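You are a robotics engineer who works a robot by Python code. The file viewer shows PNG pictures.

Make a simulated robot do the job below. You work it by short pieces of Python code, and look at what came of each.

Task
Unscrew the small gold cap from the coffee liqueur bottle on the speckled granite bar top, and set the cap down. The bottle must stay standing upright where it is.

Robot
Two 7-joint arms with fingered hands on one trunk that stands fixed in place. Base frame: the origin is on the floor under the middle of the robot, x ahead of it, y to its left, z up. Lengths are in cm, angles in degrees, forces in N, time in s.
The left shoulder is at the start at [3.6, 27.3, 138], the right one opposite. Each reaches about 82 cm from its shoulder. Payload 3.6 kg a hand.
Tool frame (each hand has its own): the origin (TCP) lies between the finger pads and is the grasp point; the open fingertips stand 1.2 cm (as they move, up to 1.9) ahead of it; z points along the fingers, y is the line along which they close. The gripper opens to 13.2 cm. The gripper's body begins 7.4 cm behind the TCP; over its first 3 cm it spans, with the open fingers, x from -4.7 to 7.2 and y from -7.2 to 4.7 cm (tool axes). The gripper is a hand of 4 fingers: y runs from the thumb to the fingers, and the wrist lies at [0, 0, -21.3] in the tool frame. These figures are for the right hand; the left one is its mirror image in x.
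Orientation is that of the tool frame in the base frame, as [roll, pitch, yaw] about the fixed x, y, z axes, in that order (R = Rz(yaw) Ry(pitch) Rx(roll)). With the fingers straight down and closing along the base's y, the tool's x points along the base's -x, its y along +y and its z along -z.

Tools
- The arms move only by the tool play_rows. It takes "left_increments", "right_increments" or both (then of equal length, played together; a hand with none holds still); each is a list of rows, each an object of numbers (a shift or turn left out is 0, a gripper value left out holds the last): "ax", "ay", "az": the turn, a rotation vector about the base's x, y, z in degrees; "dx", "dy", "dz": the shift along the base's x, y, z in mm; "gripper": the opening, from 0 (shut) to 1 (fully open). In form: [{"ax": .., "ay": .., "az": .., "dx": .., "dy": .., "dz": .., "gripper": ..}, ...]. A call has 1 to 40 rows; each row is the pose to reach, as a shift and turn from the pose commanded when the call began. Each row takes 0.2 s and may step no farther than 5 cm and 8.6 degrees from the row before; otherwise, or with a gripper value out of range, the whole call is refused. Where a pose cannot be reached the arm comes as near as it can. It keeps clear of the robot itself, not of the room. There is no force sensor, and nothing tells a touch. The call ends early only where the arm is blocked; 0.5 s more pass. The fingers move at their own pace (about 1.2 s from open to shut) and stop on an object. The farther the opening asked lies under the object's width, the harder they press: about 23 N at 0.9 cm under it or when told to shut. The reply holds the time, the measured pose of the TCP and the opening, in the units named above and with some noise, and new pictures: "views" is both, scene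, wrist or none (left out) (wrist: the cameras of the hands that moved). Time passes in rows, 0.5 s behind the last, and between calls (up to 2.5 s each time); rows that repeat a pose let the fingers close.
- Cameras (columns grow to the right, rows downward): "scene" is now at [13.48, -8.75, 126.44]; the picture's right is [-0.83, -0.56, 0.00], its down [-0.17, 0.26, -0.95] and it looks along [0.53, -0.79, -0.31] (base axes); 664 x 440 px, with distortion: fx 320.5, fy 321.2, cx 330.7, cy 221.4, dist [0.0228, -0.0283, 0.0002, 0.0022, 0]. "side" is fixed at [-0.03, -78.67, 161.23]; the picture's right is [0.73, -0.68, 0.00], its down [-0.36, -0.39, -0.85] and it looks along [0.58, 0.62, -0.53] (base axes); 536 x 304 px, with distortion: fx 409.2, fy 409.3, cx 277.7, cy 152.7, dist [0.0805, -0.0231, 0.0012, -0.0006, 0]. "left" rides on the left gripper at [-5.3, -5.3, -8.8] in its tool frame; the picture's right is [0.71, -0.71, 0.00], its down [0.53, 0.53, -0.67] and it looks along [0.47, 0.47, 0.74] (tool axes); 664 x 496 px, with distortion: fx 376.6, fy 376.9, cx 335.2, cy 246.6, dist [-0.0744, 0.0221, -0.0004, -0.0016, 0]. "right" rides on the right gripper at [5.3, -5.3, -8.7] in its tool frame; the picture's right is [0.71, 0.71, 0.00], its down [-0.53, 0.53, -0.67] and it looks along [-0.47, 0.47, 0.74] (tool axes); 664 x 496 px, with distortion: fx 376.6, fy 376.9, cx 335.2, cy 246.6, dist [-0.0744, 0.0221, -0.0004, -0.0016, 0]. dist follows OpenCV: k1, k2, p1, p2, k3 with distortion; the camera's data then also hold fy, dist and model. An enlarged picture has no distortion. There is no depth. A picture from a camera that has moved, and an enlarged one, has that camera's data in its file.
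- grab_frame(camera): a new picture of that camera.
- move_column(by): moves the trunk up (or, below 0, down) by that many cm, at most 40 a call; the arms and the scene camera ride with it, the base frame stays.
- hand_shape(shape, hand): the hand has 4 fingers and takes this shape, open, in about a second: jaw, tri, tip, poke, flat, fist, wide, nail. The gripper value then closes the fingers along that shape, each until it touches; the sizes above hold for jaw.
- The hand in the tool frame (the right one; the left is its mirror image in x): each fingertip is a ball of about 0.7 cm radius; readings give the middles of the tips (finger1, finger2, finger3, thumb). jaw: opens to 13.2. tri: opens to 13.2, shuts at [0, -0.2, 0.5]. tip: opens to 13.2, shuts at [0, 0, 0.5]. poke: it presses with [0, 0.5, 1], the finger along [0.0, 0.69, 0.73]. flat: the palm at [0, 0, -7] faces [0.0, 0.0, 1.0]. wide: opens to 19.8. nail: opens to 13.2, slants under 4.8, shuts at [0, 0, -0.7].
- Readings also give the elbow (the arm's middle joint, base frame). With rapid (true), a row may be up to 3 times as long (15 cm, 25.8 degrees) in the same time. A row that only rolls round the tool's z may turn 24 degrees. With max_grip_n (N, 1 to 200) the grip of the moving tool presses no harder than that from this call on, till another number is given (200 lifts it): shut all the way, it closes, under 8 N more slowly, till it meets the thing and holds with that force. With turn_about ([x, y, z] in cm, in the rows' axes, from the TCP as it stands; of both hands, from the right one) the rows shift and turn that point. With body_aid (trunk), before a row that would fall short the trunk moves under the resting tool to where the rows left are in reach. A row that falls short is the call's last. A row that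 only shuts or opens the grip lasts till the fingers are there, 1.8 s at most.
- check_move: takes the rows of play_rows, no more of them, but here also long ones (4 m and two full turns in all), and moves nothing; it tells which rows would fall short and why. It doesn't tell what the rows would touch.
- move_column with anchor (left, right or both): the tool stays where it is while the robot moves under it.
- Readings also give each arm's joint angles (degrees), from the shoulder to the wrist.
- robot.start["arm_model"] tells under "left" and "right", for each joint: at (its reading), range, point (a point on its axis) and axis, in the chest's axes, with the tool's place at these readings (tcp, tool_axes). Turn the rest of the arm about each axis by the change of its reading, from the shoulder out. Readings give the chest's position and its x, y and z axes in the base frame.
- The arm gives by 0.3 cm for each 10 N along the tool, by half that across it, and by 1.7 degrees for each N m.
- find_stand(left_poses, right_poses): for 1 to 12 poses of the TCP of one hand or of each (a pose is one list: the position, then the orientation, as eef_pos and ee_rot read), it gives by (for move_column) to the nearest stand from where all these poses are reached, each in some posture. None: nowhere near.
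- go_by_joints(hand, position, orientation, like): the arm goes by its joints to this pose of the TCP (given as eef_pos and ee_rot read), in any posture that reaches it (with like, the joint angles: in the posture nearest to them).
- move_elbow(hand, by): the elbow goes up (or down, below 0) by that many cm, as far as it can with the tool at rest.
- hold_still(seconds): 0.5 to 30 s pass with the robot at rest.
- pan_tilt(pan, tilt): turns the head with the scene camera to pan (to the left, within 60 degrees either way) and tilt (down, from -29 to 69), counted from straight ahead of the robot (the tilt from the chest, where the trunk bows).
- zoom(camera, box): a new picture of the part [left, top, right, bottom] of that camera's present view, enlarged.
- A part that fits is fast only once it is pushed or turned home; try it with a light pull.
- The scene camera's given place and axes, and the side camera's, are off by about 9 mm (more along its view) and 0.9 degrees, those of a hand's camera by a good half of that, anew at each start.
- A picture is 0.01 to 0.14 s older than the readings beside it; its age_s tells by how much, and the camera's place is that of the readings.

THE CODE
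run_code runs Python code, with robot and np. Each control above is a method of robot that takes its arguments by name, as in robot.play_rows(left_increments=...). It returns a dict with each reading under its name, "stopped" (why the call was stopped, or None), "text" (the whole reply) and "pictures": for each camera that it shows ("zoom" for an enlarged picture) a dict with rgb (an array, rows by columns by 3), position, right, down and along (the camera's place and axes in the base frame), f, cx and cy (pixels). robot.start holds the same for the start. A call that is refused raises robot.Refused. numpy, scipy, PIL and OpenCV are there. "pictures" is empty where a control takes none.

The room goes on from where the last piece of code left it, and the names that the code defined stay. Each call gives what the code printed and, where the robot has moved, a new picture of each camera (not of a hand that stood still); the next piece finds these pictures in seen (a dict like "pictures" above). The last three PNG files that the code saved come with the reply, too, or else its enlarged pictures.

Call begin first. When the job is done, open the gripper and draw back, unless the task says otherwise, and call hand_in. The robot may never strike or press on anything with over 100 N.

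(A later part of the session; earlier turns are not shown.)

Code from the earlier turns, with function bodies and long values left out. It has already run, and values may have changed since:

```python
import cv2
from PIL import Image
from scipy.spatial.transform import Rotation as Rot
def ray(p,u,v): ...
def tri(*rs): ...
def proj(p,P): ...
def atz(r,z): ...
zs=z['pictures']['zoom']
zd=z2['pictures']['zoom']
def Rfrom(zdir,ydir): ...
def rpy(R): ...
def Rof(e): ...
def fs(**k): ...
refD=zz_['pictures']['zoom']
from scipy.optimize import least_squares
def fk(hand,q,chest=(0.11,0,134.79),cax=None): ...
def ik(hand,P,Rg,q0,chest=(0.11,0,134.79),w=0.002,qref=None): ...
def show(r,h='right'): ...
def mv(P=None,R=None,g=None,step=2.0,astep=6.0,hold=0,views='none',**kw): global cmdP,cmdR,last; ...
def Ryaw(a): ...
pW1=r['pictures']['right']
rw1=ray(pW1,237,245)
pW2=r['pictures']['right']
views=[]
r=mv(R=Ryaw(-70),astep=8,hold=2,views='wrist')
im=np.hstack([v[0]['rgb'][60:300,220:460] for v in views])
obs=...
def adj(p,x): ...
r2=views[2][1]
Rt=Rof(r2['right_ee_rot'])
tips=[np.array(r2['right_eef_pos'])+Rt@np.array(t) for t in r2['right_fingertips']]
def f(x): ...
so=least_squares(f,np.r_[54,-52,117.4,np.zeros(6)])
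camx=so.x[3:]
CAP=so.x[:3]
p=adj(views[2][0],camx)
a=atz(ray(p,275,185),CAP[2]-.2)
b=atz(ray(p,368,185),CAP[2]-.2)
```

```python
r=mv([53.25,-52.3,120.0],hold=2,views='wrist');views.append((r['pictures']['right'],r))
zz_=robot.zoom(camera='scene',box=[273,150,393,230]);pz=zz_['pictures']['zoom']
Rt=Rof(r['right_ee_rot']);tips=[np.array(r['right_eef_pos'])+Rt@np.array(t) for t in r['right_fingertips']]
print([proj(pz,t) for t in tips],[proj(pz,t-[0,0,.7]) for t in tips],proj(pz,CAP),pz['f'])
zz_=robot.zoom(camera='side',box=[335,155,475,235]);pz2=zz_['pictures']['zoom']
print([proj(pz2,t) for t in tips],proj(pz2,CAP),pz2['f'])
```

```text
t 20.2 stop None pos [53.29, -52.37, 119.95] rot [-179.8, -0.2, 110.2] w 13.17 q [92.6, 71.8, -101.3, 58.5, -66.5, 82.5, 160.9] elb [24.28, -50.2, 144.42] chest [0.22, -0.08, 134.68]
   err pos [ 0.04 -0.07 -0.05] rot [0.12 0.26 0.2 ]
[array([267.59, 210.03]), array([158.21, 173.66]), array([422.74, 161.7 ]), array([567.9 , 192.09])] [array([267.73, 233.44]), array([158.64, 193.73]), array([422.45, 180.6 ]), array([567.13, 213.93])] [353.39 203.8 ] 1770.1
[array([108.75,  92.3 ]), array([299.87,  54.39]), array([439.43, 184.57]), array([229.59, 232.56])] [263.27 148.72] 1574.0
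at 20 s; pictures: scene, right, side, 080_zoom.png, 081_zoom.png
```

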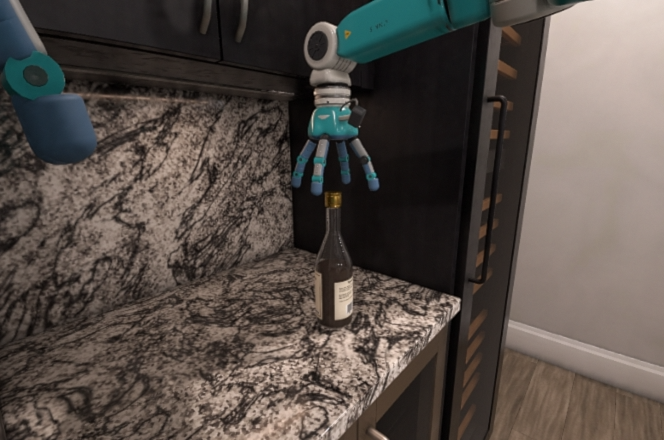

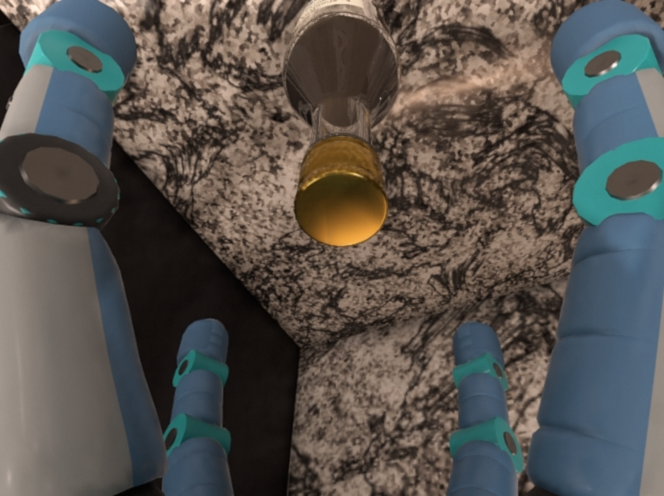

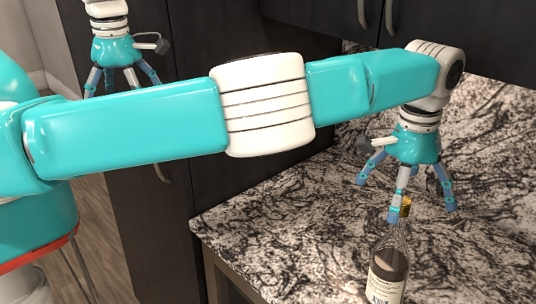

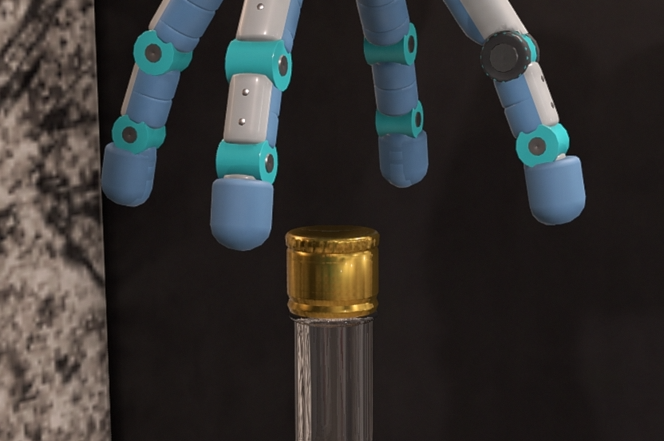

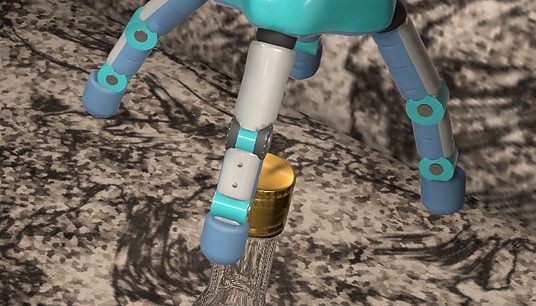

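```python
r=mv(g=0.38,hold=1)
print(r['right_fingertips'])
r=mv([53.25,-52.3,117.5],step=0.8,hold=1,views='wrist')
zz_=robot.zoom(camera='scene',box=[273,150,393,230]);pz=zz_['pictures']['zoom']
zz_=robot.zoom(camera='side',box=[335,155,475,235]);pz2=zz_['pictures']['zoom']
```

```text
t 22.5 stop None pos [53.27, -52.39, 119.97] rot [-179.9, -0.2, 110.2] w 5.05 q [92.6, 71.8, -101.3, 58.5, -66.4, 82.5, 160.9] elb [24.48, -49.81, 144.38] chest [0.18, -0.11, 134.68]
   err pos [ 0.02 -0.09 -0.03] rot [0.15 0.16 0.2 ]
[[3.1, -0.01, 0.53], [0.04, 3.09, 0.48], [-3.09, -0.03, 0.47], [-0.06, -3.22, 0.46]]
t 23.8 stop None pos [53.15, -52.26, 117.43] rot [-179.8, -0.2, 110.2] w 5.11 q [90.0, 71.4, -101.3, 59.1, -66.5, 79.5, 161.1] elb [24.45, -50.14, 142.87] chest [0.18, -0.1, 134.69]
   err pos [-0.1   0.04 -0.07] rot [0.12 0.26 0.2 ]
at 24 s; pictures: scene, right, side, 085_zoom.png, 086_zoom.png
```

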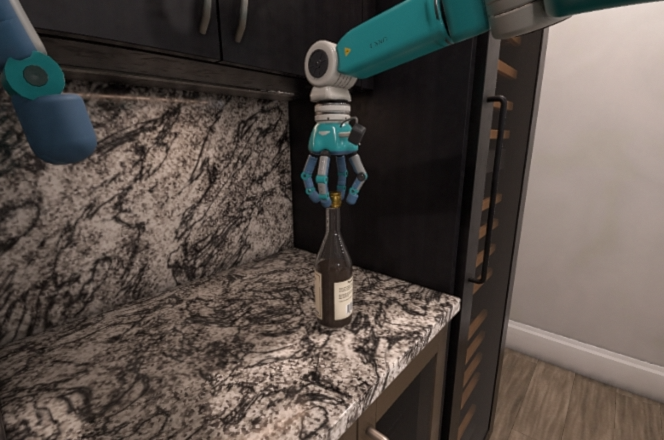

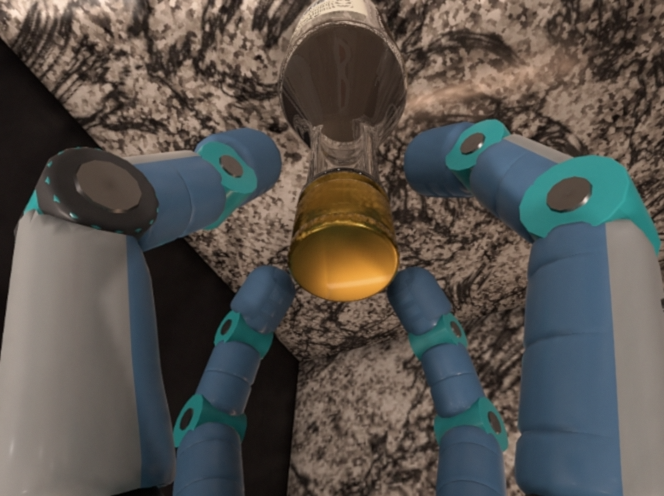

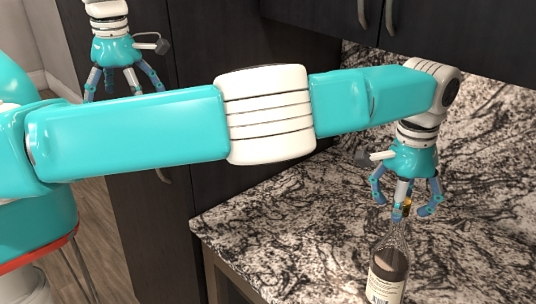

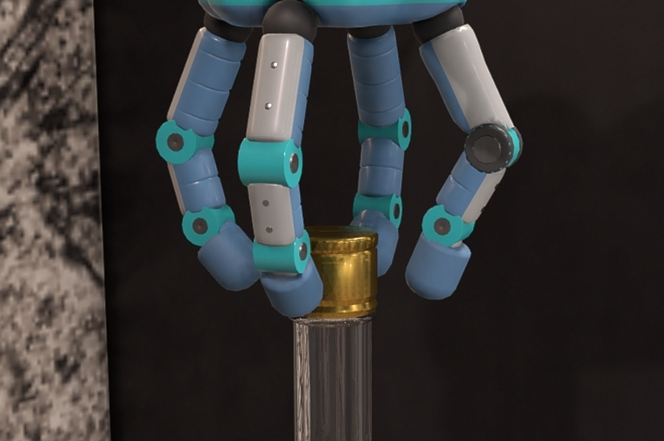

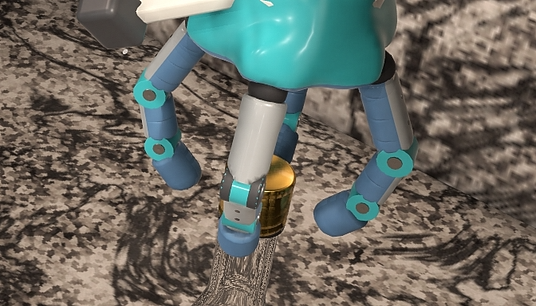

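```python
def lab(name=None):
    return robot.zoom(camera='scene',box=[274,255,394,335])['pictures']['zoom']
def capz():
    return robot.zoom(camera='scene',box=[273,150,393,230])['pictures']['zoom']
L0=lab()
r=mv(g=0.0,hold=3,max_grip_n=5)
print(r['right_fingertips'])
r=mv(g=0.0,hold=3,max_grip_n=200,views='wrist')
print(r['right_fingertips'])
L1=lab();c=capz()
```

```text
t 25.7 stop None pos [53.15, -52.27, 117.42] rot [-179.9, -0.2, 110.2] w 2.77 q [90.0, 71.4, -101.3, 59.1, -66.5, 79.5, 161.1] elb [24.45, -50.14, 142.87] chest [0.19, -0.11, 134.68]
   err pos [-0.1   0.03 -0.08] rot [0.15 0.16 0.2 ]
[[2.04, 0.0, 0.55], [-0.07, 2.07, 0.47], [-2.06, -0.06, 0.5], [0.04, -2.04, 0.4]]
t 27.2 stop None pos [53.17, -52.38, 117.45] rot [-179.9, -0.2, 110.2] w 2.76 q [89.9, 71.4, -101.3, 59.2, -66.5, 79.5, 161.1] elb [24.49, -50.44, 143.19] chest [0.19, -0.13, 134.68]
   err pos [-0.08 -0.08 -0.05] rot [0.15 0.16 0.2 ]
[[1.91, -0.03, 0.48], [0.01, 1.99, 0.61], [-1.95, -0.01, 0.5], [-0.02, -1.79, 0.31]]
at 27 s; pictures: scene, right, side, 088_zoom.png, 091_zoom.png, 092_zoom.png
```

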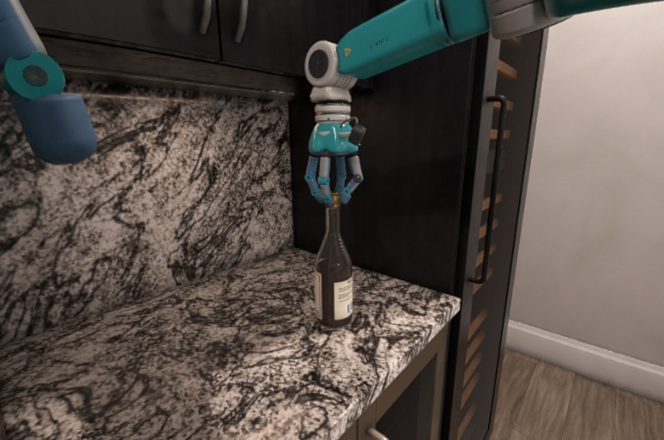

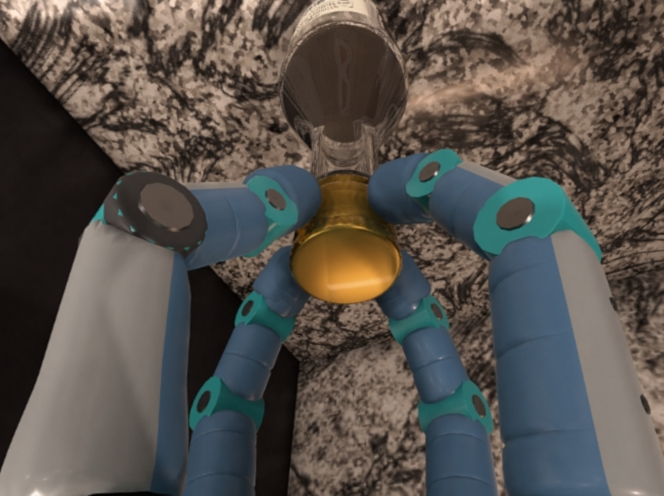

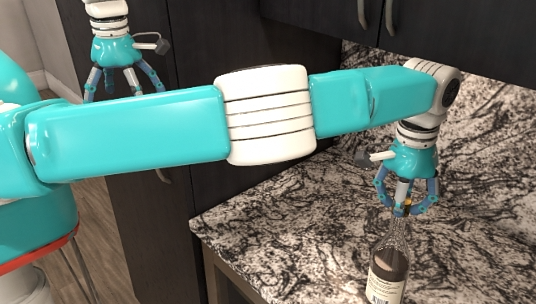

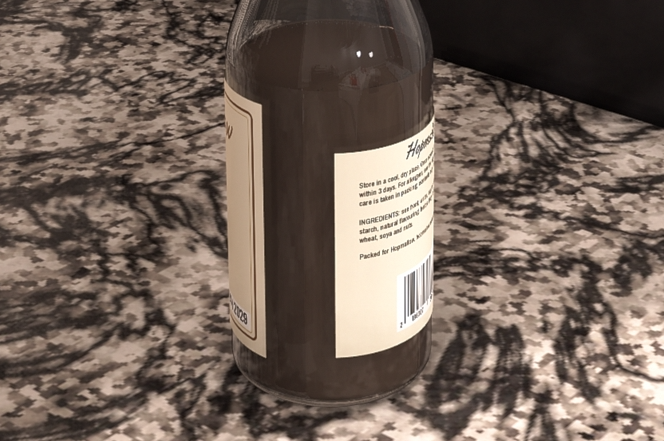

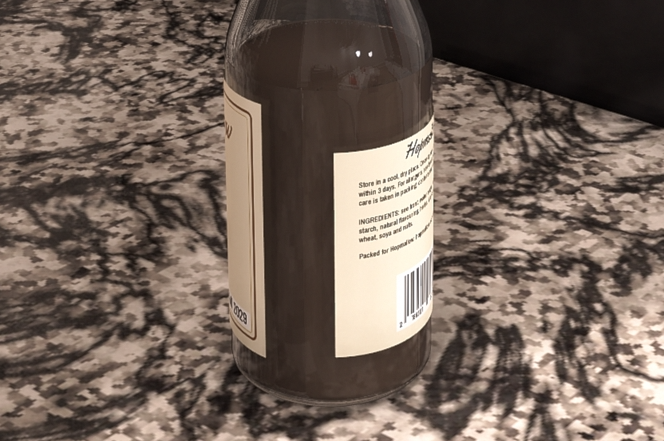

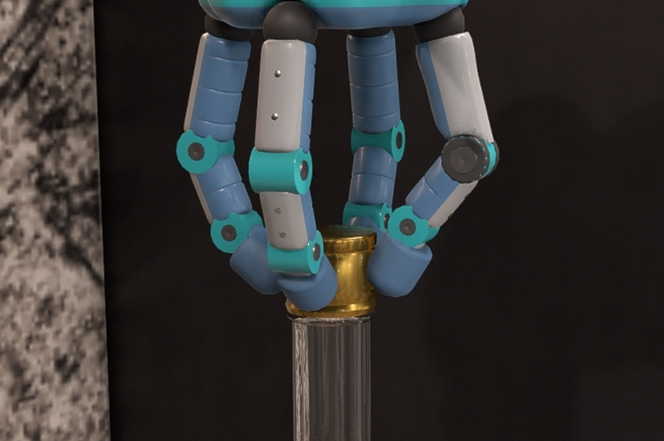

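```python
def yawb(p):
    g=cv2.cvtColor(p['rgb'],cv2.COLOR_RGB2GRAY).astype(float)
    row=g[270:330].mean(0);d=np.diff(cv2.GaussianBlur(row[None],(5,1),0)[0])
    a=240+np.argmax(d[240:425]);b=236+np.argmin(d[236:a])if a>240 else None
    return a,b,round(float(np.degrees(np.arcsin(np.clip((a-331)/101,-1,1)))),1)
print(yawb(L0),yawb(L1))
for zc in (117.2,116.9,116.6):
    r=mv([53.33,-52.25,zc],hold=1)
    print('   ',r['right_fingertips'])
c=capz();L=lab();print(yawb(L))
```

```text
(np.int64(334), np.int64(264), 1.7) (np.int64(334), np.int64(264), 1.7)
t 27.8 stop None pos [53.41, -52.25, 117.34] rot [180.0, -0.2, 110.2] w 2.77 q [89.9, 71.2, -101.3, 59.0, -66.6, 79.3, 161.2] elb [24.68, -50.5, 143.05] chest [0.05, 0.0, 134.62]
   err pos [0.08 0.   0.14] rot [0.19 0.07 0.2 ]
    [[1.9, -0.05, 0.36], [0.01, 1.99, 0.61], [-1.95, -0.01, 0.5], [-0.02, -1.79, 0.31]]
t 28.6 stop None pos [53.43, -52.22, 117.3] rot [179.9, -0.1, 110.2] w 2.8 q [89.8, 71.1, -101.2, 59.0, -66.6, 79.2, 161.2] elb [24.68, -50.5, 143.05] chest [0.02, 0.02, 134.62]
   err pos [0.1  0.03 0.4 ] rot [ 0.13 -0.06  0.2 ]
    [[1.9, -0.05, 0.36], [0.01, 1.99, 0.61], [-1.94, 0.0, 0.41], [-0.02, -1.79, 0.31]]
t 29.5 stop None pos [53.36, -52.16, 117.42] rot [179.8, 0.0, 110.1] w 2.82 q [89.7, 71.1, -101.1, 59.0, -66.6, 78.9, 161.3] elb [24.59, -49.95, 143.29] chest [-0.07, 0.12, 134.64]
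   err pos [0.03 0.09 0.82] rot [ 0.07 -0.19  0.1 ]
    [[1.9, -0.05, 0.36], [0.01, 1.99, 0.61], [-1.94, 0.0, 0.41], [-0.05, -1.7, 0.44]]
(np.int64(332), np.int64(262), 0.6)
at 29 s; pictures: scene, side, 097_zoom.png, 098_zoom.png
```

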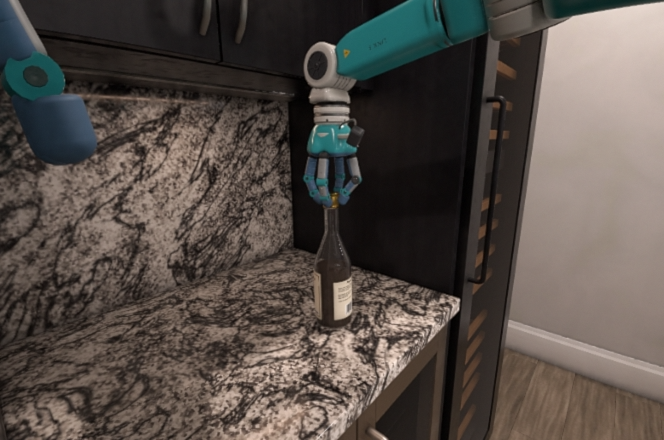

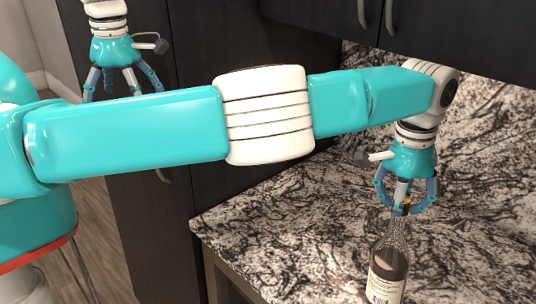

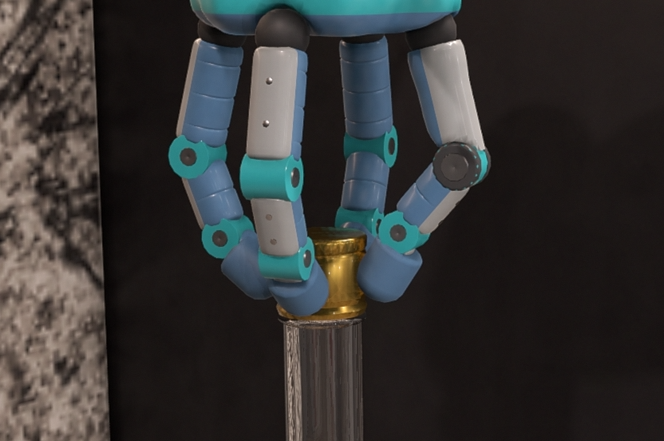

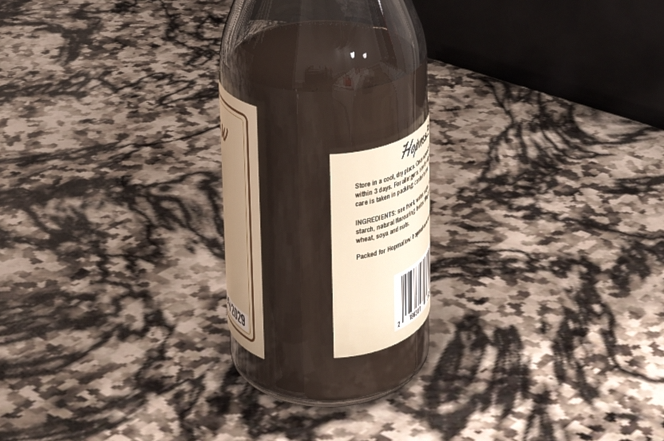

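```python
def gray(p): return cv2.cvtColor(p['rgb'],cv2.COLOR_RGB2GRAY).astype(np.float32)
def shift(ref,cur,box,m=30):
    x0,y0,x1,y1=box;T=gray(ref)[y0:y1,x0:x1];G=gray(cur)
    X0,Y0=max(x0-m,0),max(y0-m,0)
    res=cv2.matchTemplate(G[Y0:y1+m,X0:x1+m],T,cv2.TM_CCOEFF_NORMED)
    _,mx,_,(u,v)=cv2.minMaxLoc(res)
    def sub(a,b,c): return 0.5*(a-c)/(a-2*b+c) if (a-2*b+c)!=0 else 0
    du=sub(*res[v,u-1:u+2]) if 0<u<res.shape[1]-1 else 0
    dv=sub(*res[v-1:v+2,u]) if 0<v<res.shape[0]-1 else 0
    return np.array([u+du+X0-x0,v+dv+Y0-y0,mx])
capRef=pz  # before the grip
def sidez(): return robot.zoom(camera='side',box=[345,234,445,304])['pictures']['zoom']
def lean():
    c=capz();L=lab();D=sidez()
    print(' neck(scene)',shift(capRef,c,(280,325,390,425)),'bg',shift(capRef,c,(32,250,125,420)),
      '| label',shift(L0,L,(320,135,375,200)),'bg',shift(L0,L,(120,300,215,400)),'yaw',yawb(L)[2],
      '\n side label',shift(refD,D,(175,180,290,250)),'side liquid',shift(refD,D,(175,55,335,170)),'bg',shift(refD,D,(380,100,480,200)))
    return c,L,D
lean()
r=mv([53.15,-52.42,116.6],hold=1)
c,L,D=lean()
```

```text
neck(scene) [-9.02  7.7   0.95] bg [-0.55  2.13  1.  ] | label [-4.16  0.28  0.99] bg [-0.98  0.96  1.  ] yaw 0.6 
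 side label [ 0.29 -2.96  0.96] side liquid [-0.66 -3.03  0.94] bg [-0.  0.  1.]
t 30.4 stop None pos [53.18, -52.3, 117.33] rot [179.5, -0.1, 110.0] w 2.81 q [89.6, 71.5, -101.1, 59.3, -66.6, 78.8, 161.1] elb [24.43, -50.63, 142.84] chest [-0.05, 0.13, 134.64]
   err pos [0.03 0.12 0.73] rot [ 0.26 -0.44 -0.  ]
 neck(scene) [-2.44  6.17  0.95] bg [-0.29  1.96  1.  ] | label [-1.03  0.8   1.  ] bg [-0.68  0.93  0.99] yaw 1.1 
 side label [ 1.03 -0.23  0.97] side liquid [ 0.05 -0.64  0.95] bg [0. 0. 1.]
at 30 s; pictures: scene, side, 104_zoom.png, 105_zoom.png, 106_zoom.png
```

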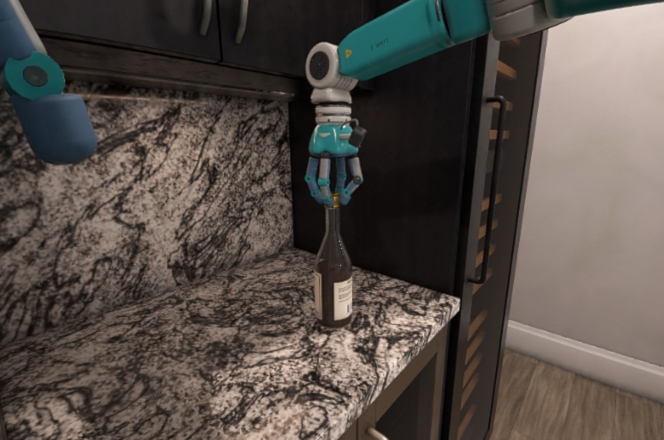

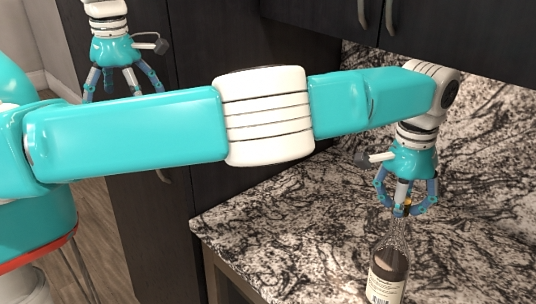

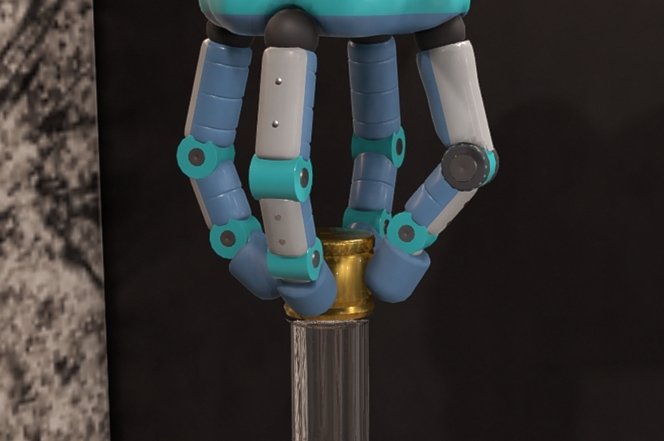

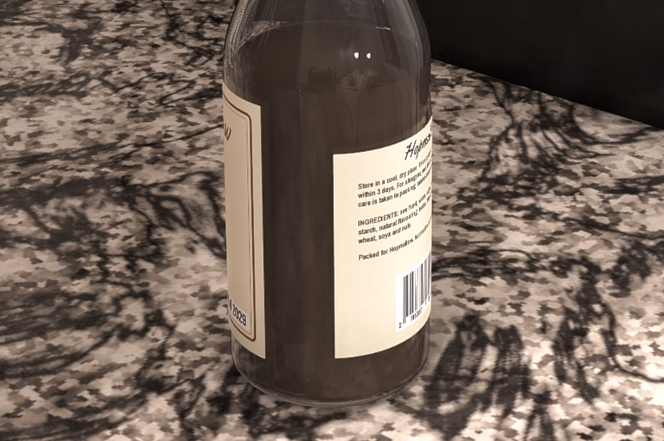

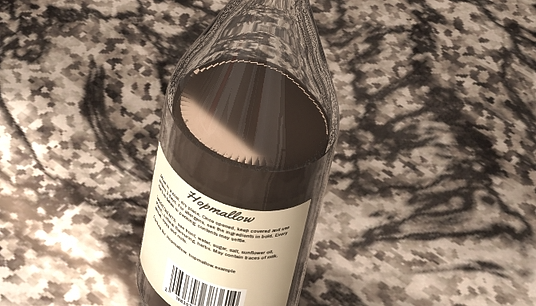

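```python
r=mv([53.10,-52.47,116.3],hold=1);print('   ',r['right_fingertips'])
lean()
for a in (-66,-62,-58):
    r=mv(R=Ryaw(a),astep=2,hold=0);print('   ',r['right_fingertips'],yawb(lab()))
c,L,D=lean()
```

```text
t 31.3 stop None pos [53.15, -52.3, 117.3] rot [179.4, 0.0, 110.0] w 2.82 q [89.5, 71.7, -101.1, 59.6, -66.7, 78.6, 161.2] elb [24.43, -50.4, 143.06] chest [-0.06, 0.15, 134.64]
   err pos [0.05 0.17 1.  ] rot [ 0.21 -0.56 -0.  ]
    [[1.9, -0.05, 0.36], [0.01, 1.99, 0.61], [-1.94, 0.0, 0.41], [-0.05, -1.7, 0.44]]
 neck(scene) [-2.11  2.42  0.95] bg [-0.19  2.33  1.  ] | label [-0.85  1.15  1.  ] bg [-0.51  1.1   0.99] yaw 1.7 
 side label [ 0.88 -0.11  0.98] side liquid [ 0.06 -0.43  0.95] bg [0. 0. 1.]
t 32.5 stop None pos [53.21, -52.25, 117.3] rot [179.5, 0.1, 113.7] w 2.79 q [89.3, 71.6, -100.7, 59.5, -66.9, 78.7, 157.7] elb [24.43, -50.4, 143.06] chest [0.07, 0.17, 134.65]
   err pos [0.11 0.22 1.  ] rot [ 0.11 -0.5  -0.3 ]
    [[1.9, -0.05, 0.36], [0.04, 2.0, 0.38], [-1.94, 0.0, 0.41], [0.03, -1.77, 0.43]] (np.int64(336), np.int64(265), 2.8)
t 33.6 stop None pos [53.18, -52.33, 117.23] rot [179.5, 0.1, 117.6] w 2.83 q [89.2, 71.7, -100.4, 59.9, -67.3, 78.7, 154.3] elb [24.43, -50.4, 143.06] chest [0.07, 0.18, 134.65]
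   err pos [0.08 0.14 0.93] rot [ 0.14 -0.49 -0.4 ]
    [[1.9, -0.05, 0.36], [0.02, 1.94, 0.37], [-1.94, 0.0, 0.41], [0.03, -1.77, 0.43]] (np.int64(340), np.int64(268), 5.1)
t 34.5 stop None pos [53.07, -52.19, 117.15] rot [179.7, 0.0, 121.4] w 2.86 q [89.0, 71.8, -100.0, 59.9, -67.5, 78.9, 150.4] elb [24.33, -50.57, 142.98] chest [0.06, 0.19, 134.65]
   err pos [-0.03  0.28  0.85] rot [ 0.16 -0.26 -0.6 ]
    [[1.9, -0.05, 0.36], [0.02, 1.94, 0.37], [-1.94, 0.0, 0.41], [0.03, -1.77, 0.43]] (np.int64(349), np.int64(276), 10.3)
 neck(scene) [-0.95 11.98  0.96] bg [0.08 2.74 1.  ] | label [14.58  1.3   0.97] bg [-0.09  1.08  1.  ] yaw 10.3 
 side label [-5.16 -0.89  0.87] side liquid [-4.68 -0.88  0.82] bg [0. 0. 1.]
at 34 s; pictures: scene, right, side, 118_zoom.png, 119_zoom.png, 120_zoom.png
```

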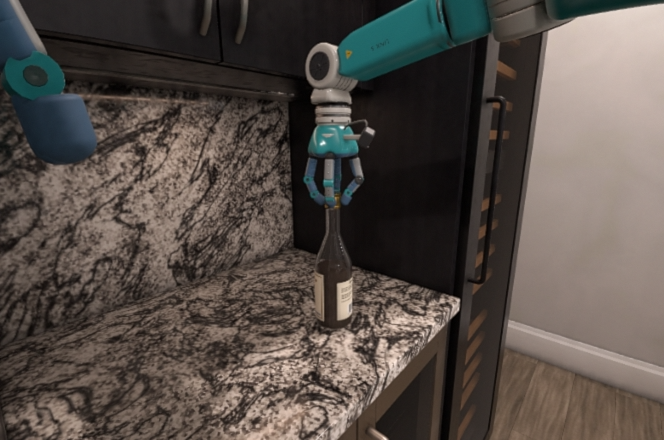

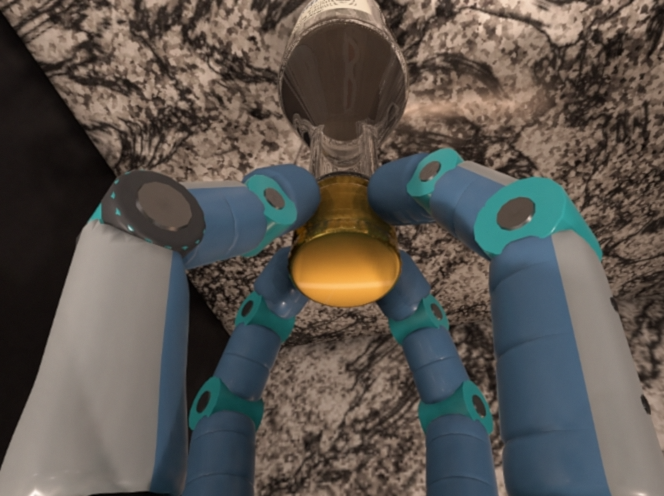

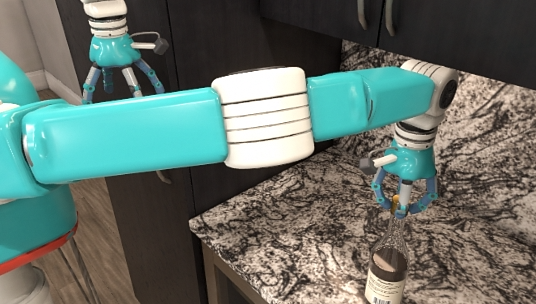

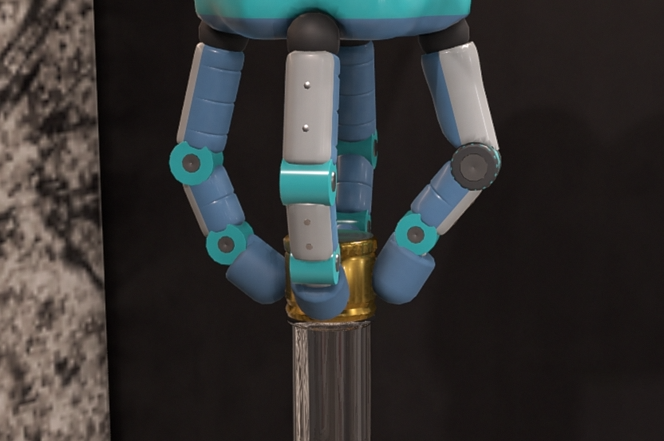

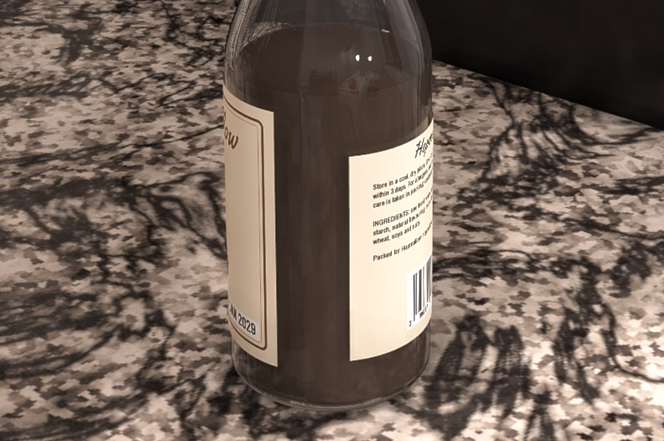

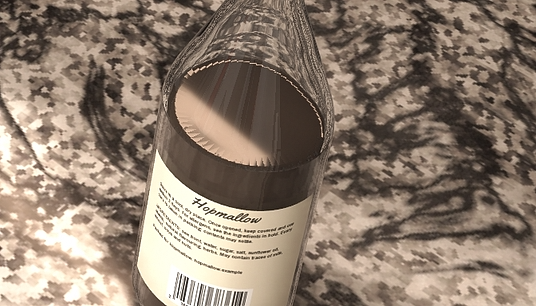

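```python
r=mv([53.15,-52.30,117.1],step=0.4,hold=1)
r=mv(R=Ryaw(-70),astep=3,hold=1)
print(yawb(lab()))
r=mv(g=0.38,hold=2,views='wrist')
c,L,D=lean()
```

```text
t 35.8 stop None pos [53.19, -52.17, 117.33] rot [179.9, 0.0, 121.7] w 2.86 q [89.3, 71.8, -100.0, 60.2, -67.6, 79.3, 150.3] elb [24.4, -50.72, 143.03] chest [0.15, -0.08, 134.73]
   err pos [0.04 0.13 0.23] rot [ 0.05 -0.08 -0.3 ]
t 37.3 stop None pos [53.28, -52.2, 117.32] rot [179.9, -0.2, 110.0] w 2.83 q [90.7, 71.3, -103.1, 59.8, -65.6, 78.4, 161.5] elb [24.74, -50.26, 143.5] chest [0.16, 0.16, 134.75]
   err pos [0.13 0.1  0.22] rot [ 0.22 -0.03 -0.  ]
(np.int64(330), np.int64(260), -0.6)
t 38.8 stop None pos [53.13, -52.16, 117.17] rot [-179.8, 0.0, 110.0] w 5.07 q [90.5, 71.3, -103.2, 59.8, -65.7, 78.2, 161.6] elb [24.62, -50.29, 143.33] chest [0.2, 0.12, 134.75]
   err pos [-0.02  0.14  0.07] rot [-0.07  0.19  0.  ]
 neck(scene) [-4.23 14.76  0.94] bg [-0.04  2.19  1.  ] | label [-3.77  7.    1.  ] bg [0.03 3.18 1.  ] yaw 0.0 
 side label [-6.   -3.02  0.99] side liquid [-6.32 -2.74  0.91] bg [0. 0. 1.]
at 39 s; pictures: scene, right, side, 126_zoom.png, 127_zoom.png, 128_zoom.png
```

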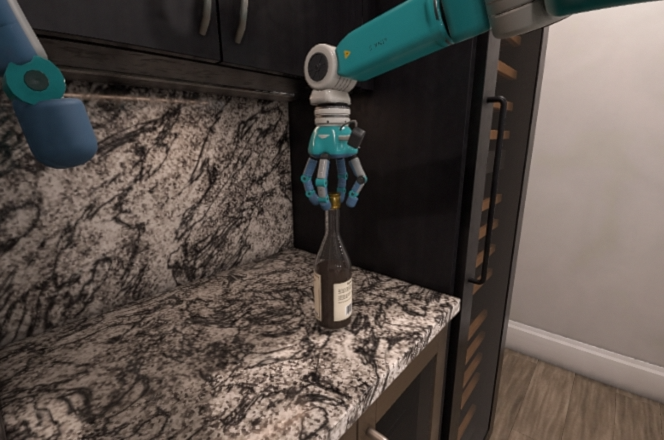

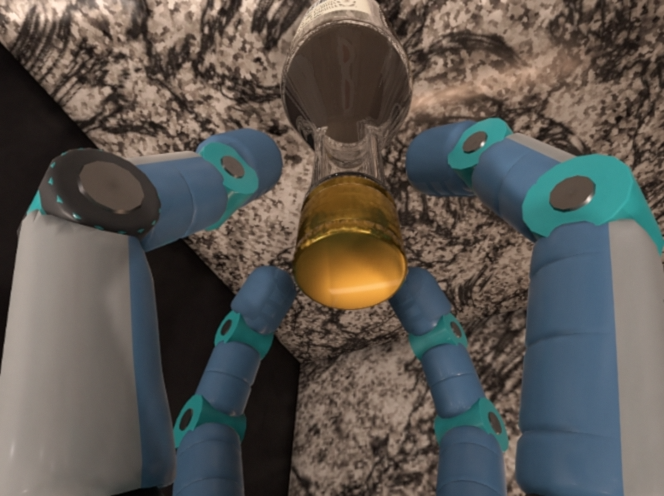

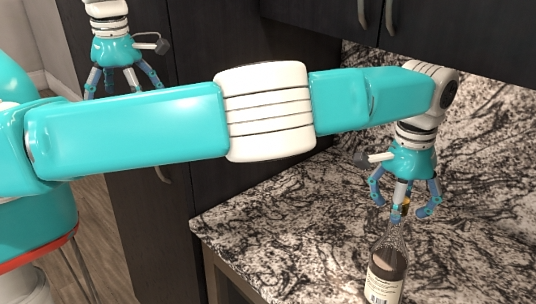

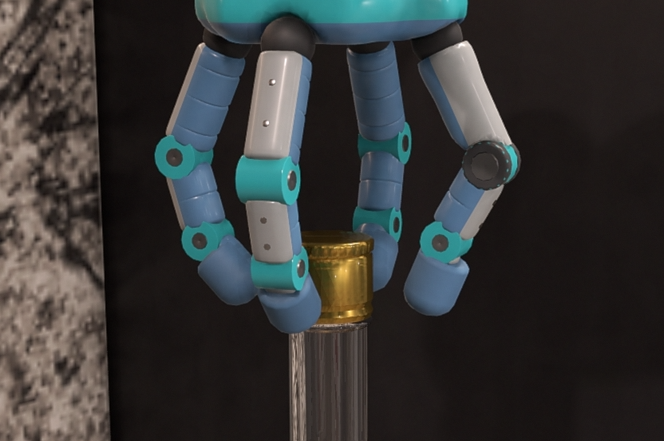

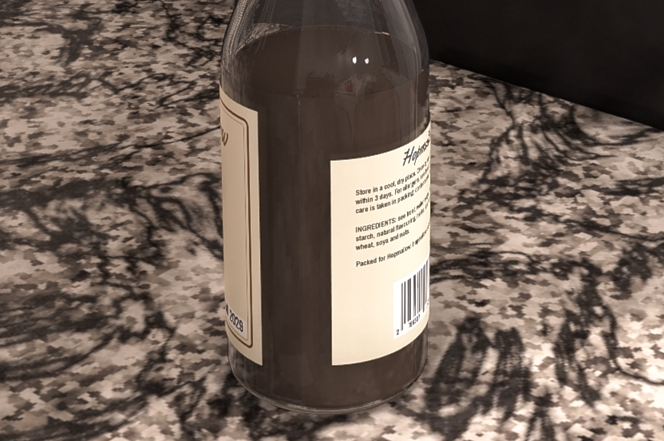

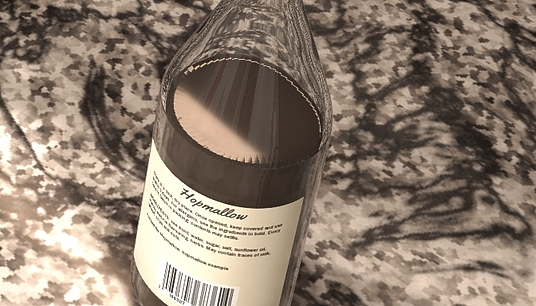

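```python
r=mv([53.2,-52.05,117.9],step=0.4,hold=2,views='wrist');w0=r['pictures']['right']
capRef=capz();L0b=lab();refD0=refD;refD=sidez();L00=L0;L0=L0b
r=mv(g=0.0,hold=3,max_grip_n=5);print('   ',r['right_fingertips'])
r=mv(g=0.0,hold=3,max_grip_n=200,views='wrist');print('   ',r['right_fingertips']);w1=r['pictures']['right']
c,L,D=lean()
im=np.hstack([w0['rgb'][120:340,230:450],w1['rgb'][120:340,230:450]])
Image.fromarray(im).resize((im.shape[1]*2,im.shape[0]*2),Image.LANCZOS).save('a.png')
Image.fromarray(c['rgb']).save('b.png')
```

```text
t 40.0 stop None pos [53.22, -52.14, 117.98] rot [-179.8, 0.0, 110.0] w 5.07 q [91.4, 71.3, -103.0, 59.8, -65.8, 79.2, 161.8] elb [24.42, -50.3, 143.77] chest [0.21, 0.12, 134.75]
   err pos [ 0.02 -0.09  0.08] rot [-0.07  0.19  0.  ]
t 41.7 stop None pos [53.19, -52.14, 117.98] rot [-179.8, 0.0, 110.0] w 2.66 q [91.4, 71.4, -103.1, 59.8, -65.8, 79.2, 161.8] elb [24.42, -50.3, 143.77] chest [0.19, 0.13, 134.75]
   err pos [-0.01 -0.09  0.08] rot [-0.07  0.19  0.  ]
    [[2.03, 0.05, 0.58], [0.01, 2.08, 0.46], [-1.96, 0.04, 0.49], [-0.08, -2.05, 0.49]]
t 42.6 stop None pos [53.2, -52.15, 117.93] rot [-179.8, 0.0, 110.0] w 2.68 q [91.4, 71.4, -103.1, 59.8, -65.8, 79.2, 161.8] elb [24.42, -50.3, 143.77] chest [0.2, 0.11, 134.75]
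   err pos [ 0.   -0.1   0.03] rot [-0.07  0.19  0.  ]
    [[2.03, -0.04, 0.53], [0.01, 2.08, 0.46], [-1.94, 0.01, 0.47], [0.01, -1.94, 0.5]]
 neck(scene) [-1.43 -0.24  0.94] bg [-0.07  0.06  1.  ] | label [-0.96 -0.4   0.99] bg [-0.11  0.01  1.  ] yaw -0.6 
 side label [ 0.01 -0.64  0.96] side liquid [ 0.08 -0.54  0.95] bg [0. 0. 1.]
at 43 s; pictures: scene, right, side, a.png, b.png
```

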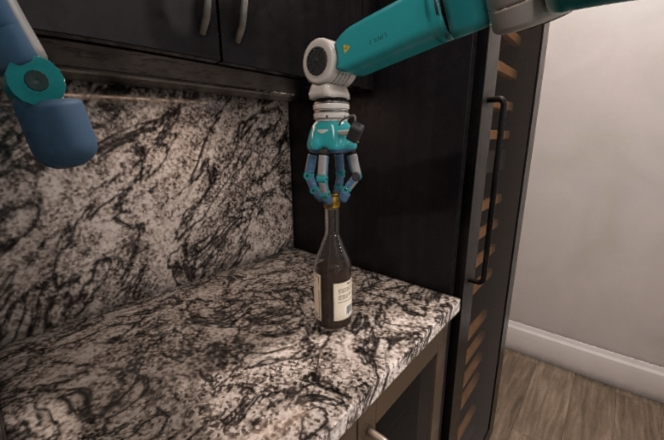

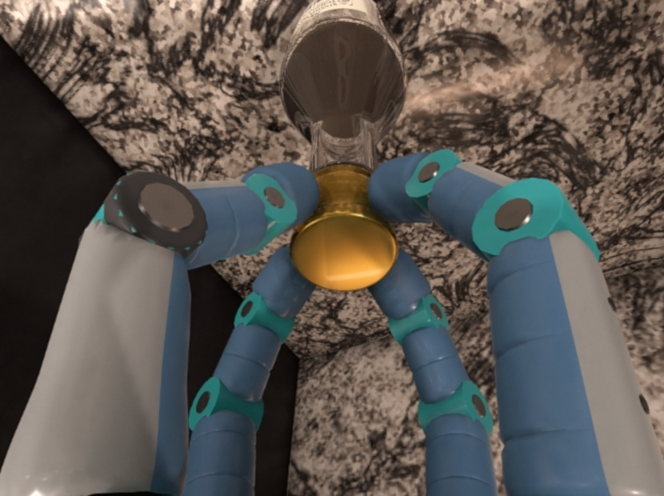

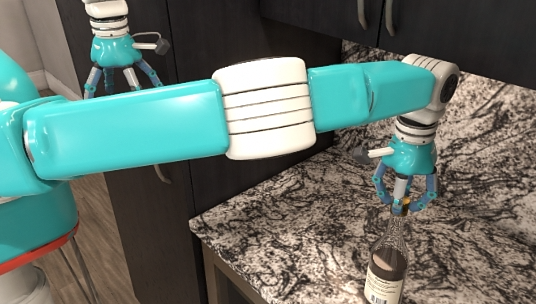

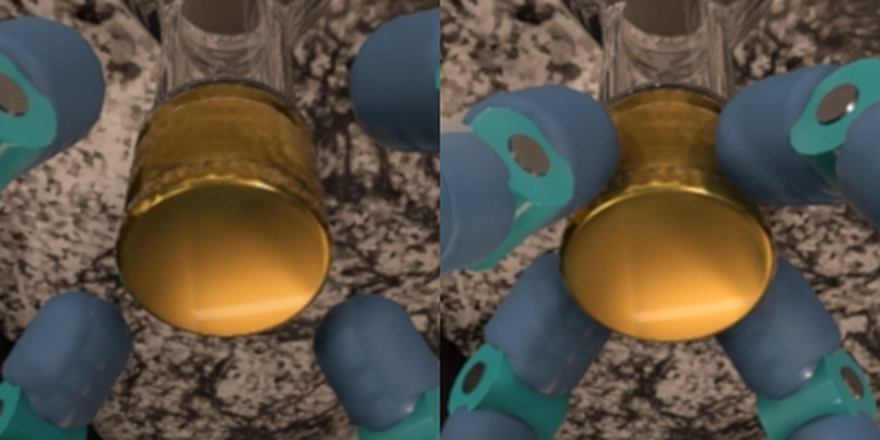

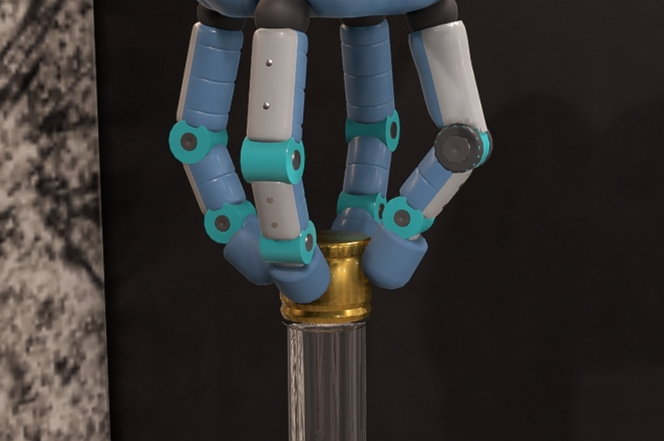

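```python
for zc in (117.4,116.9,116.5,116.1):
    r=mv([53.15,-52.12,zc],step=0.3,hold=0)
    print('   ',r['right_fingertips'])
    c,L,D=lean()
    if r['stopped'] or r['right_eef_pos'][2]<117.3: break
```

```text
t 43.5 stop None pos [53.4, -52.1, 117.84] rot [-179.9, 0.0, 110.0] w 2.7 q [91.1, 71.3, -103.0, 59.7, -65.8, 78.9, 161.7] elb [24.43, -50.51, 143.53] chest [0.12, 0.16, 134.76]
   err pos [0.25 0.02 0.44] rot [-0.03  0.09  0.  ]
    [[1.88, 0.01, 0.47], [-0.01, 1.97, 0.37], [-1.92, -0.03, 0.32], [0.01, -1.79, 0.42]]
 neck(scene) [-2.48  1.66  0.94] bg [-0.15  1.45  1.  ] | label [-2.81  0.86  1.  ] bg [-0.52  0.83  0.99] yaw -1.7 
 side label [-0.76 -1.    0.98] side liquid [-0.12 -0.61  0.9 ] bg [-0.  0.  1.]
t 44.2 stop None pos [53.3, -51.94, 117.68] rot [179.7, 0.1, 109.9] w 2.75 q [90.9, 71.4, -102.9, 59.8, -65.9, 78.5, 161.8] elb [24.43, -50.51, 143.53] chest [-0.07, 0.21, 134.96]
   err pos [0.15 0.18 0.78] rot [ 0.01 -0.32 -0.1 ]
    [[1.88, 0.01, 0.47], [-0.01, 1.97, 0.37], [-1.92, -0.03, 0.32], [0.01, -1.79, 0.42]]
 neck(scene) [-3.78  2.96  0.95] bg [-0.23  2.85  1.  ] | label [-3.77  1.82  1.  ] bg [-0.49  1.26  0.98] yaw -2.3 
 side label [-0.75 -1.25  0.97] side liquid [-0.13 -0.83  0.85] bg [0. 0. 1.]
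t 45.1 stop None pos [53.33, -51.91, 117.63] rot [179.7, 0.1, 110.0] w 2.75 q [90.8, 71.3, -102.8, 59.9, -65.9, 78.3, 161.9] elb [24.63, -50.27, 143.59] chest [-0.1, 0.24, 134.95]
   err pos [0.18 0.21 1.13] rot [ 0.01 -0.32  0.  ]
    [[1.88, 0.01, 0.47], [-0.01, 1.97, 0.37], [-1.92, -0.03, 0.32], [0.01, -1.79, 0.42]]
 neck(scene) [-4.83  3.38  0.96] bg [-0.19  3.42  1.  ] | label [-4.35  1.98  1.  ] bg [-0.85  1.6   0.98] yaw -2.3 
 side label [-1.01 -1.73  0.97] side liquid [-0.3  -1.04  0.95] bg [0. 0. 1.]
t 45.8 stop None pos [53.31, -51.99, 117.59] rot [179.4, 0.2, 109.8] w 2.78 q [90.6, 71.2, -102.7, 59.8, -65.9, 78.0, 161.9] elb [24.47, -50.26, 143.56] chest [-0.19, 0.17, 134.83]
   err pos [0.16 0.13 1.49] rot [ 0.02 -0.63 -0.2 ]
    [[1.87, -0.02, 0.42], [0.05, 2.02, 0.35], [-1.92, -0.03, 0.32], [0.01, -1.79, 0.42]]
 neck(scene) [-7.14  5.16  0.96] bg [-0.62  4.92  1.  ] | label [-6.88  3.14  1.  ] bg [-1.26  2.18  0.99] yaw -4.0 
 side label [-1.86 -2.62  0.95] side liquid [-1.15 -1.91  0.92] bg [ 0. -0.  1.]
at 46 s; pictures: scene, side, 153_zoom.png, 154_zoom.png, 155_zoom.png
```

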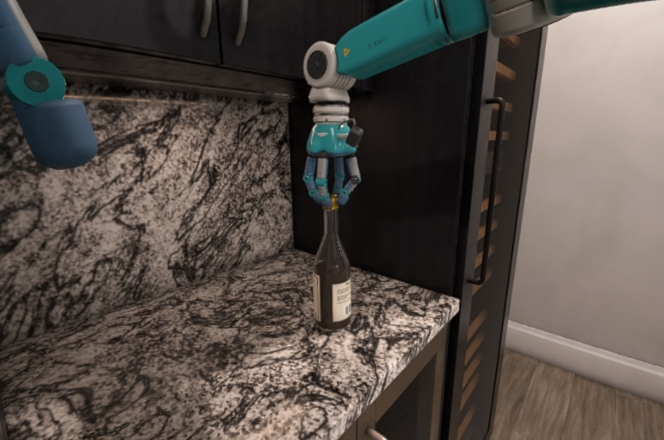

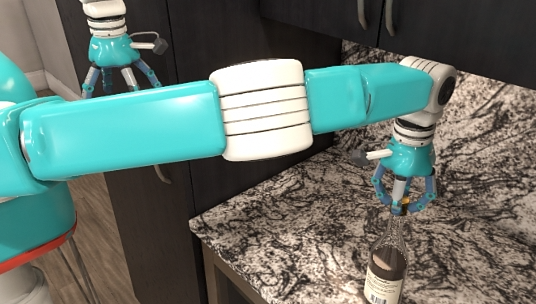

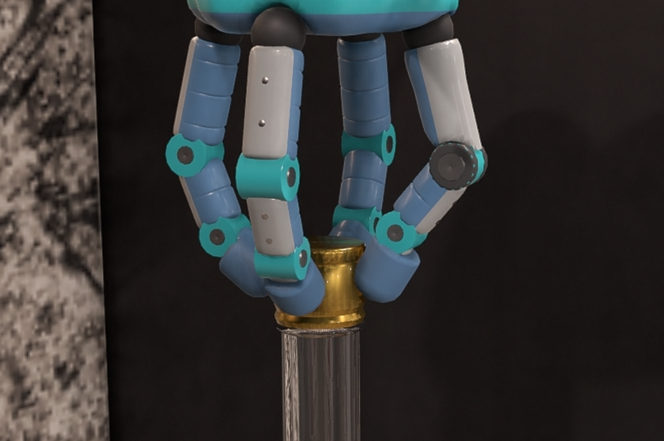

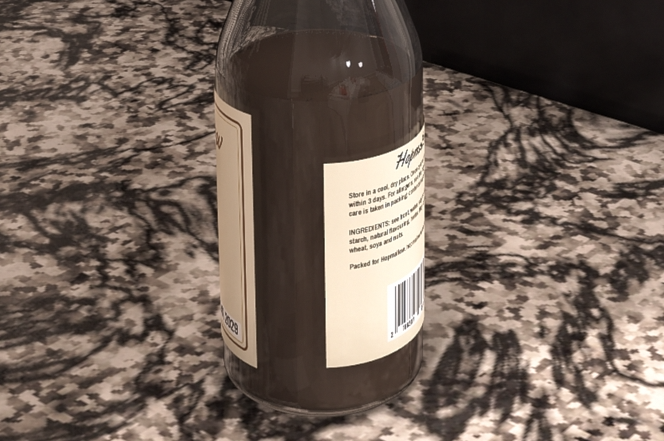

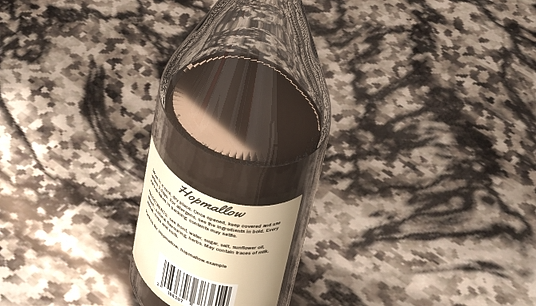

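```python
def lab(): return robot.zoom(camera='scene',box=[274,255,394,335])['pictures']['zoom']
r=mv([53.10,-52.18,115.9],step=0.3,hold=0)
for a in (-66,-62,-58,-54):
    r=mv(R=Ryaw(a),astep=4,hold=0);print('   ',r['right_fingertips'])
    c,L,D=lean()
    if r['stopped'] or r['right_eef_pos'][2]<116.7: break
```

```text
t 46.3 stop None pos [53.3, -52.0, 117.55] rot [179.2, 0.3, 109.9] w 2.79 q [90.5, 71.2, -102.7, 59.6, -65.9, 77.9, 161.7] elb [24.64, -50.12, 143.48] chest [-0.17, 0.27, 134.75]
   err pos [0.2  0.18 1.65] rot [-0.01 -0.85 -0.1 ]
t 47.1 stop None pos [53.32, -52.0, 117.54] rot [179.3, 0.3, 113.4] w 2.83 q [90.4, 71.4, -102.3, 60.0, -66.2, 78.0, 158.5] elb [24.65, -50.58, 143.44] chest [-0.19, 0.32, 134.82]
   err pos [0.22 0.18 1.64] rot [ 0.01 -0.76 -0.6 ]
    [[1.87, -0.02, 0.42], [-0.01, 1.83, 0.42], [-1.92, -0.03, 0.32], [0.01, -1.79, 0.42]]
 neck(scene) [-5.67  4.9   0.96] bg [0.09 4.61 1.  ] | label [-4.76  2.86  1.  ] bg [-0.39  1.89  0.99] yaw -2.8 
 side label [-0.7  -2.34  0.95] side liquid [-1.08 -2.1   0.95] bg [-0. -0.  1.]
t 47.8 stop None pos [53.22, -52.02, 117.61] rot [179.3, 0.5, 117.2] w 2.83 q [90.2, 71.7, -101.9, 60.4, -66.5, 77.9, 154.8] elb [24.63, -50.46, 143.45] chest [-0.16, 0.33, 134.82]
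   err pos [0.12 0.16 1.71] rot [-0.12 -0.85 -0.8 ]
    [[1.87, -0.02, 0.42], [0.04, 1.92, 0.43], [-1.92, -0.03, 0.32], [0.01, -1.79, 0.42]]
 neck(scene) [-5.1   4.95  0.95] bg [0.31 4.55 1.  ] | label [-2.12  2.65  0.99] bg [-0.06  1.9   1.  ] yaw -1.1 
 side label [ 0.75 -1.93  0.93] side liquid [-1.78 -2.64  0.9 ] bg [0. 0. 1.]
t 48.4 stop None pos [53.21, -52.02, 117.6] rot [179.0, 0.5, 121.1] w 2.83 q [89.9, 71.9, -101.4, 60.6, -66.7, 77.7, 151.1] elb [24.5, -50.64, 143.39] chest [-0.17, 0.32, 134.82]
   err pos [0.11 0.16 1.7 ] rot [ 0.1  -1.11 -0.9 ]
    [[1.87, -0.02, 0.42], [0.04, 1.92, 0.43], [-1.92, -0.03, 0.32], [0.01, -1.79, 0.42]]
 neck(scene) [-5.55  4.75  0.94] bg [0.11 4.53 1.  ] | label [-1.92  2.72  0.99] bg [-0.34  1.88  0.99] yaw -1.1 
 side label [ 0.97 -1.82  0.91] side liquid [-1.96 -2.59  0.91] bg [-0.  0.  1.]
t 49.3 stop None pos [53.17, -51.88, 117.71] rot [179.3, 0.6, 125.2] w 2.83 q [89.8, 71.7, -101.0, 60.5, -67.1, 78.1, 147.0] elb [24.36, -50.77, 143.11] chest [-0.19, 0.32, 134.82]
   err pos [0.07 0.3  1.81] rot [-0.08 -0.92 -0.8 ]
    [[1.87, -0.02, 0.42], [0.02, 1.87, 0.32], [-1.92, -0.03, 0.32], [0.01, -1.79, 0.42]]
 neck(scene) [-6.76  5.56  0.95] bg [0.1  4.91 1.  ] | label [3.5  2.23 0.98] bg [-0.36  2.02  0.99] yaw 1.7 
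 side label [-1.79 -3.1   0.87] side liquid [-2.69 -3.05  0.91] bg [ 0. -0.  1.]
at 49 s; pictures: scene, right, side, 171_zoom.png, 172_zoom.png, 173_zoom.png
```

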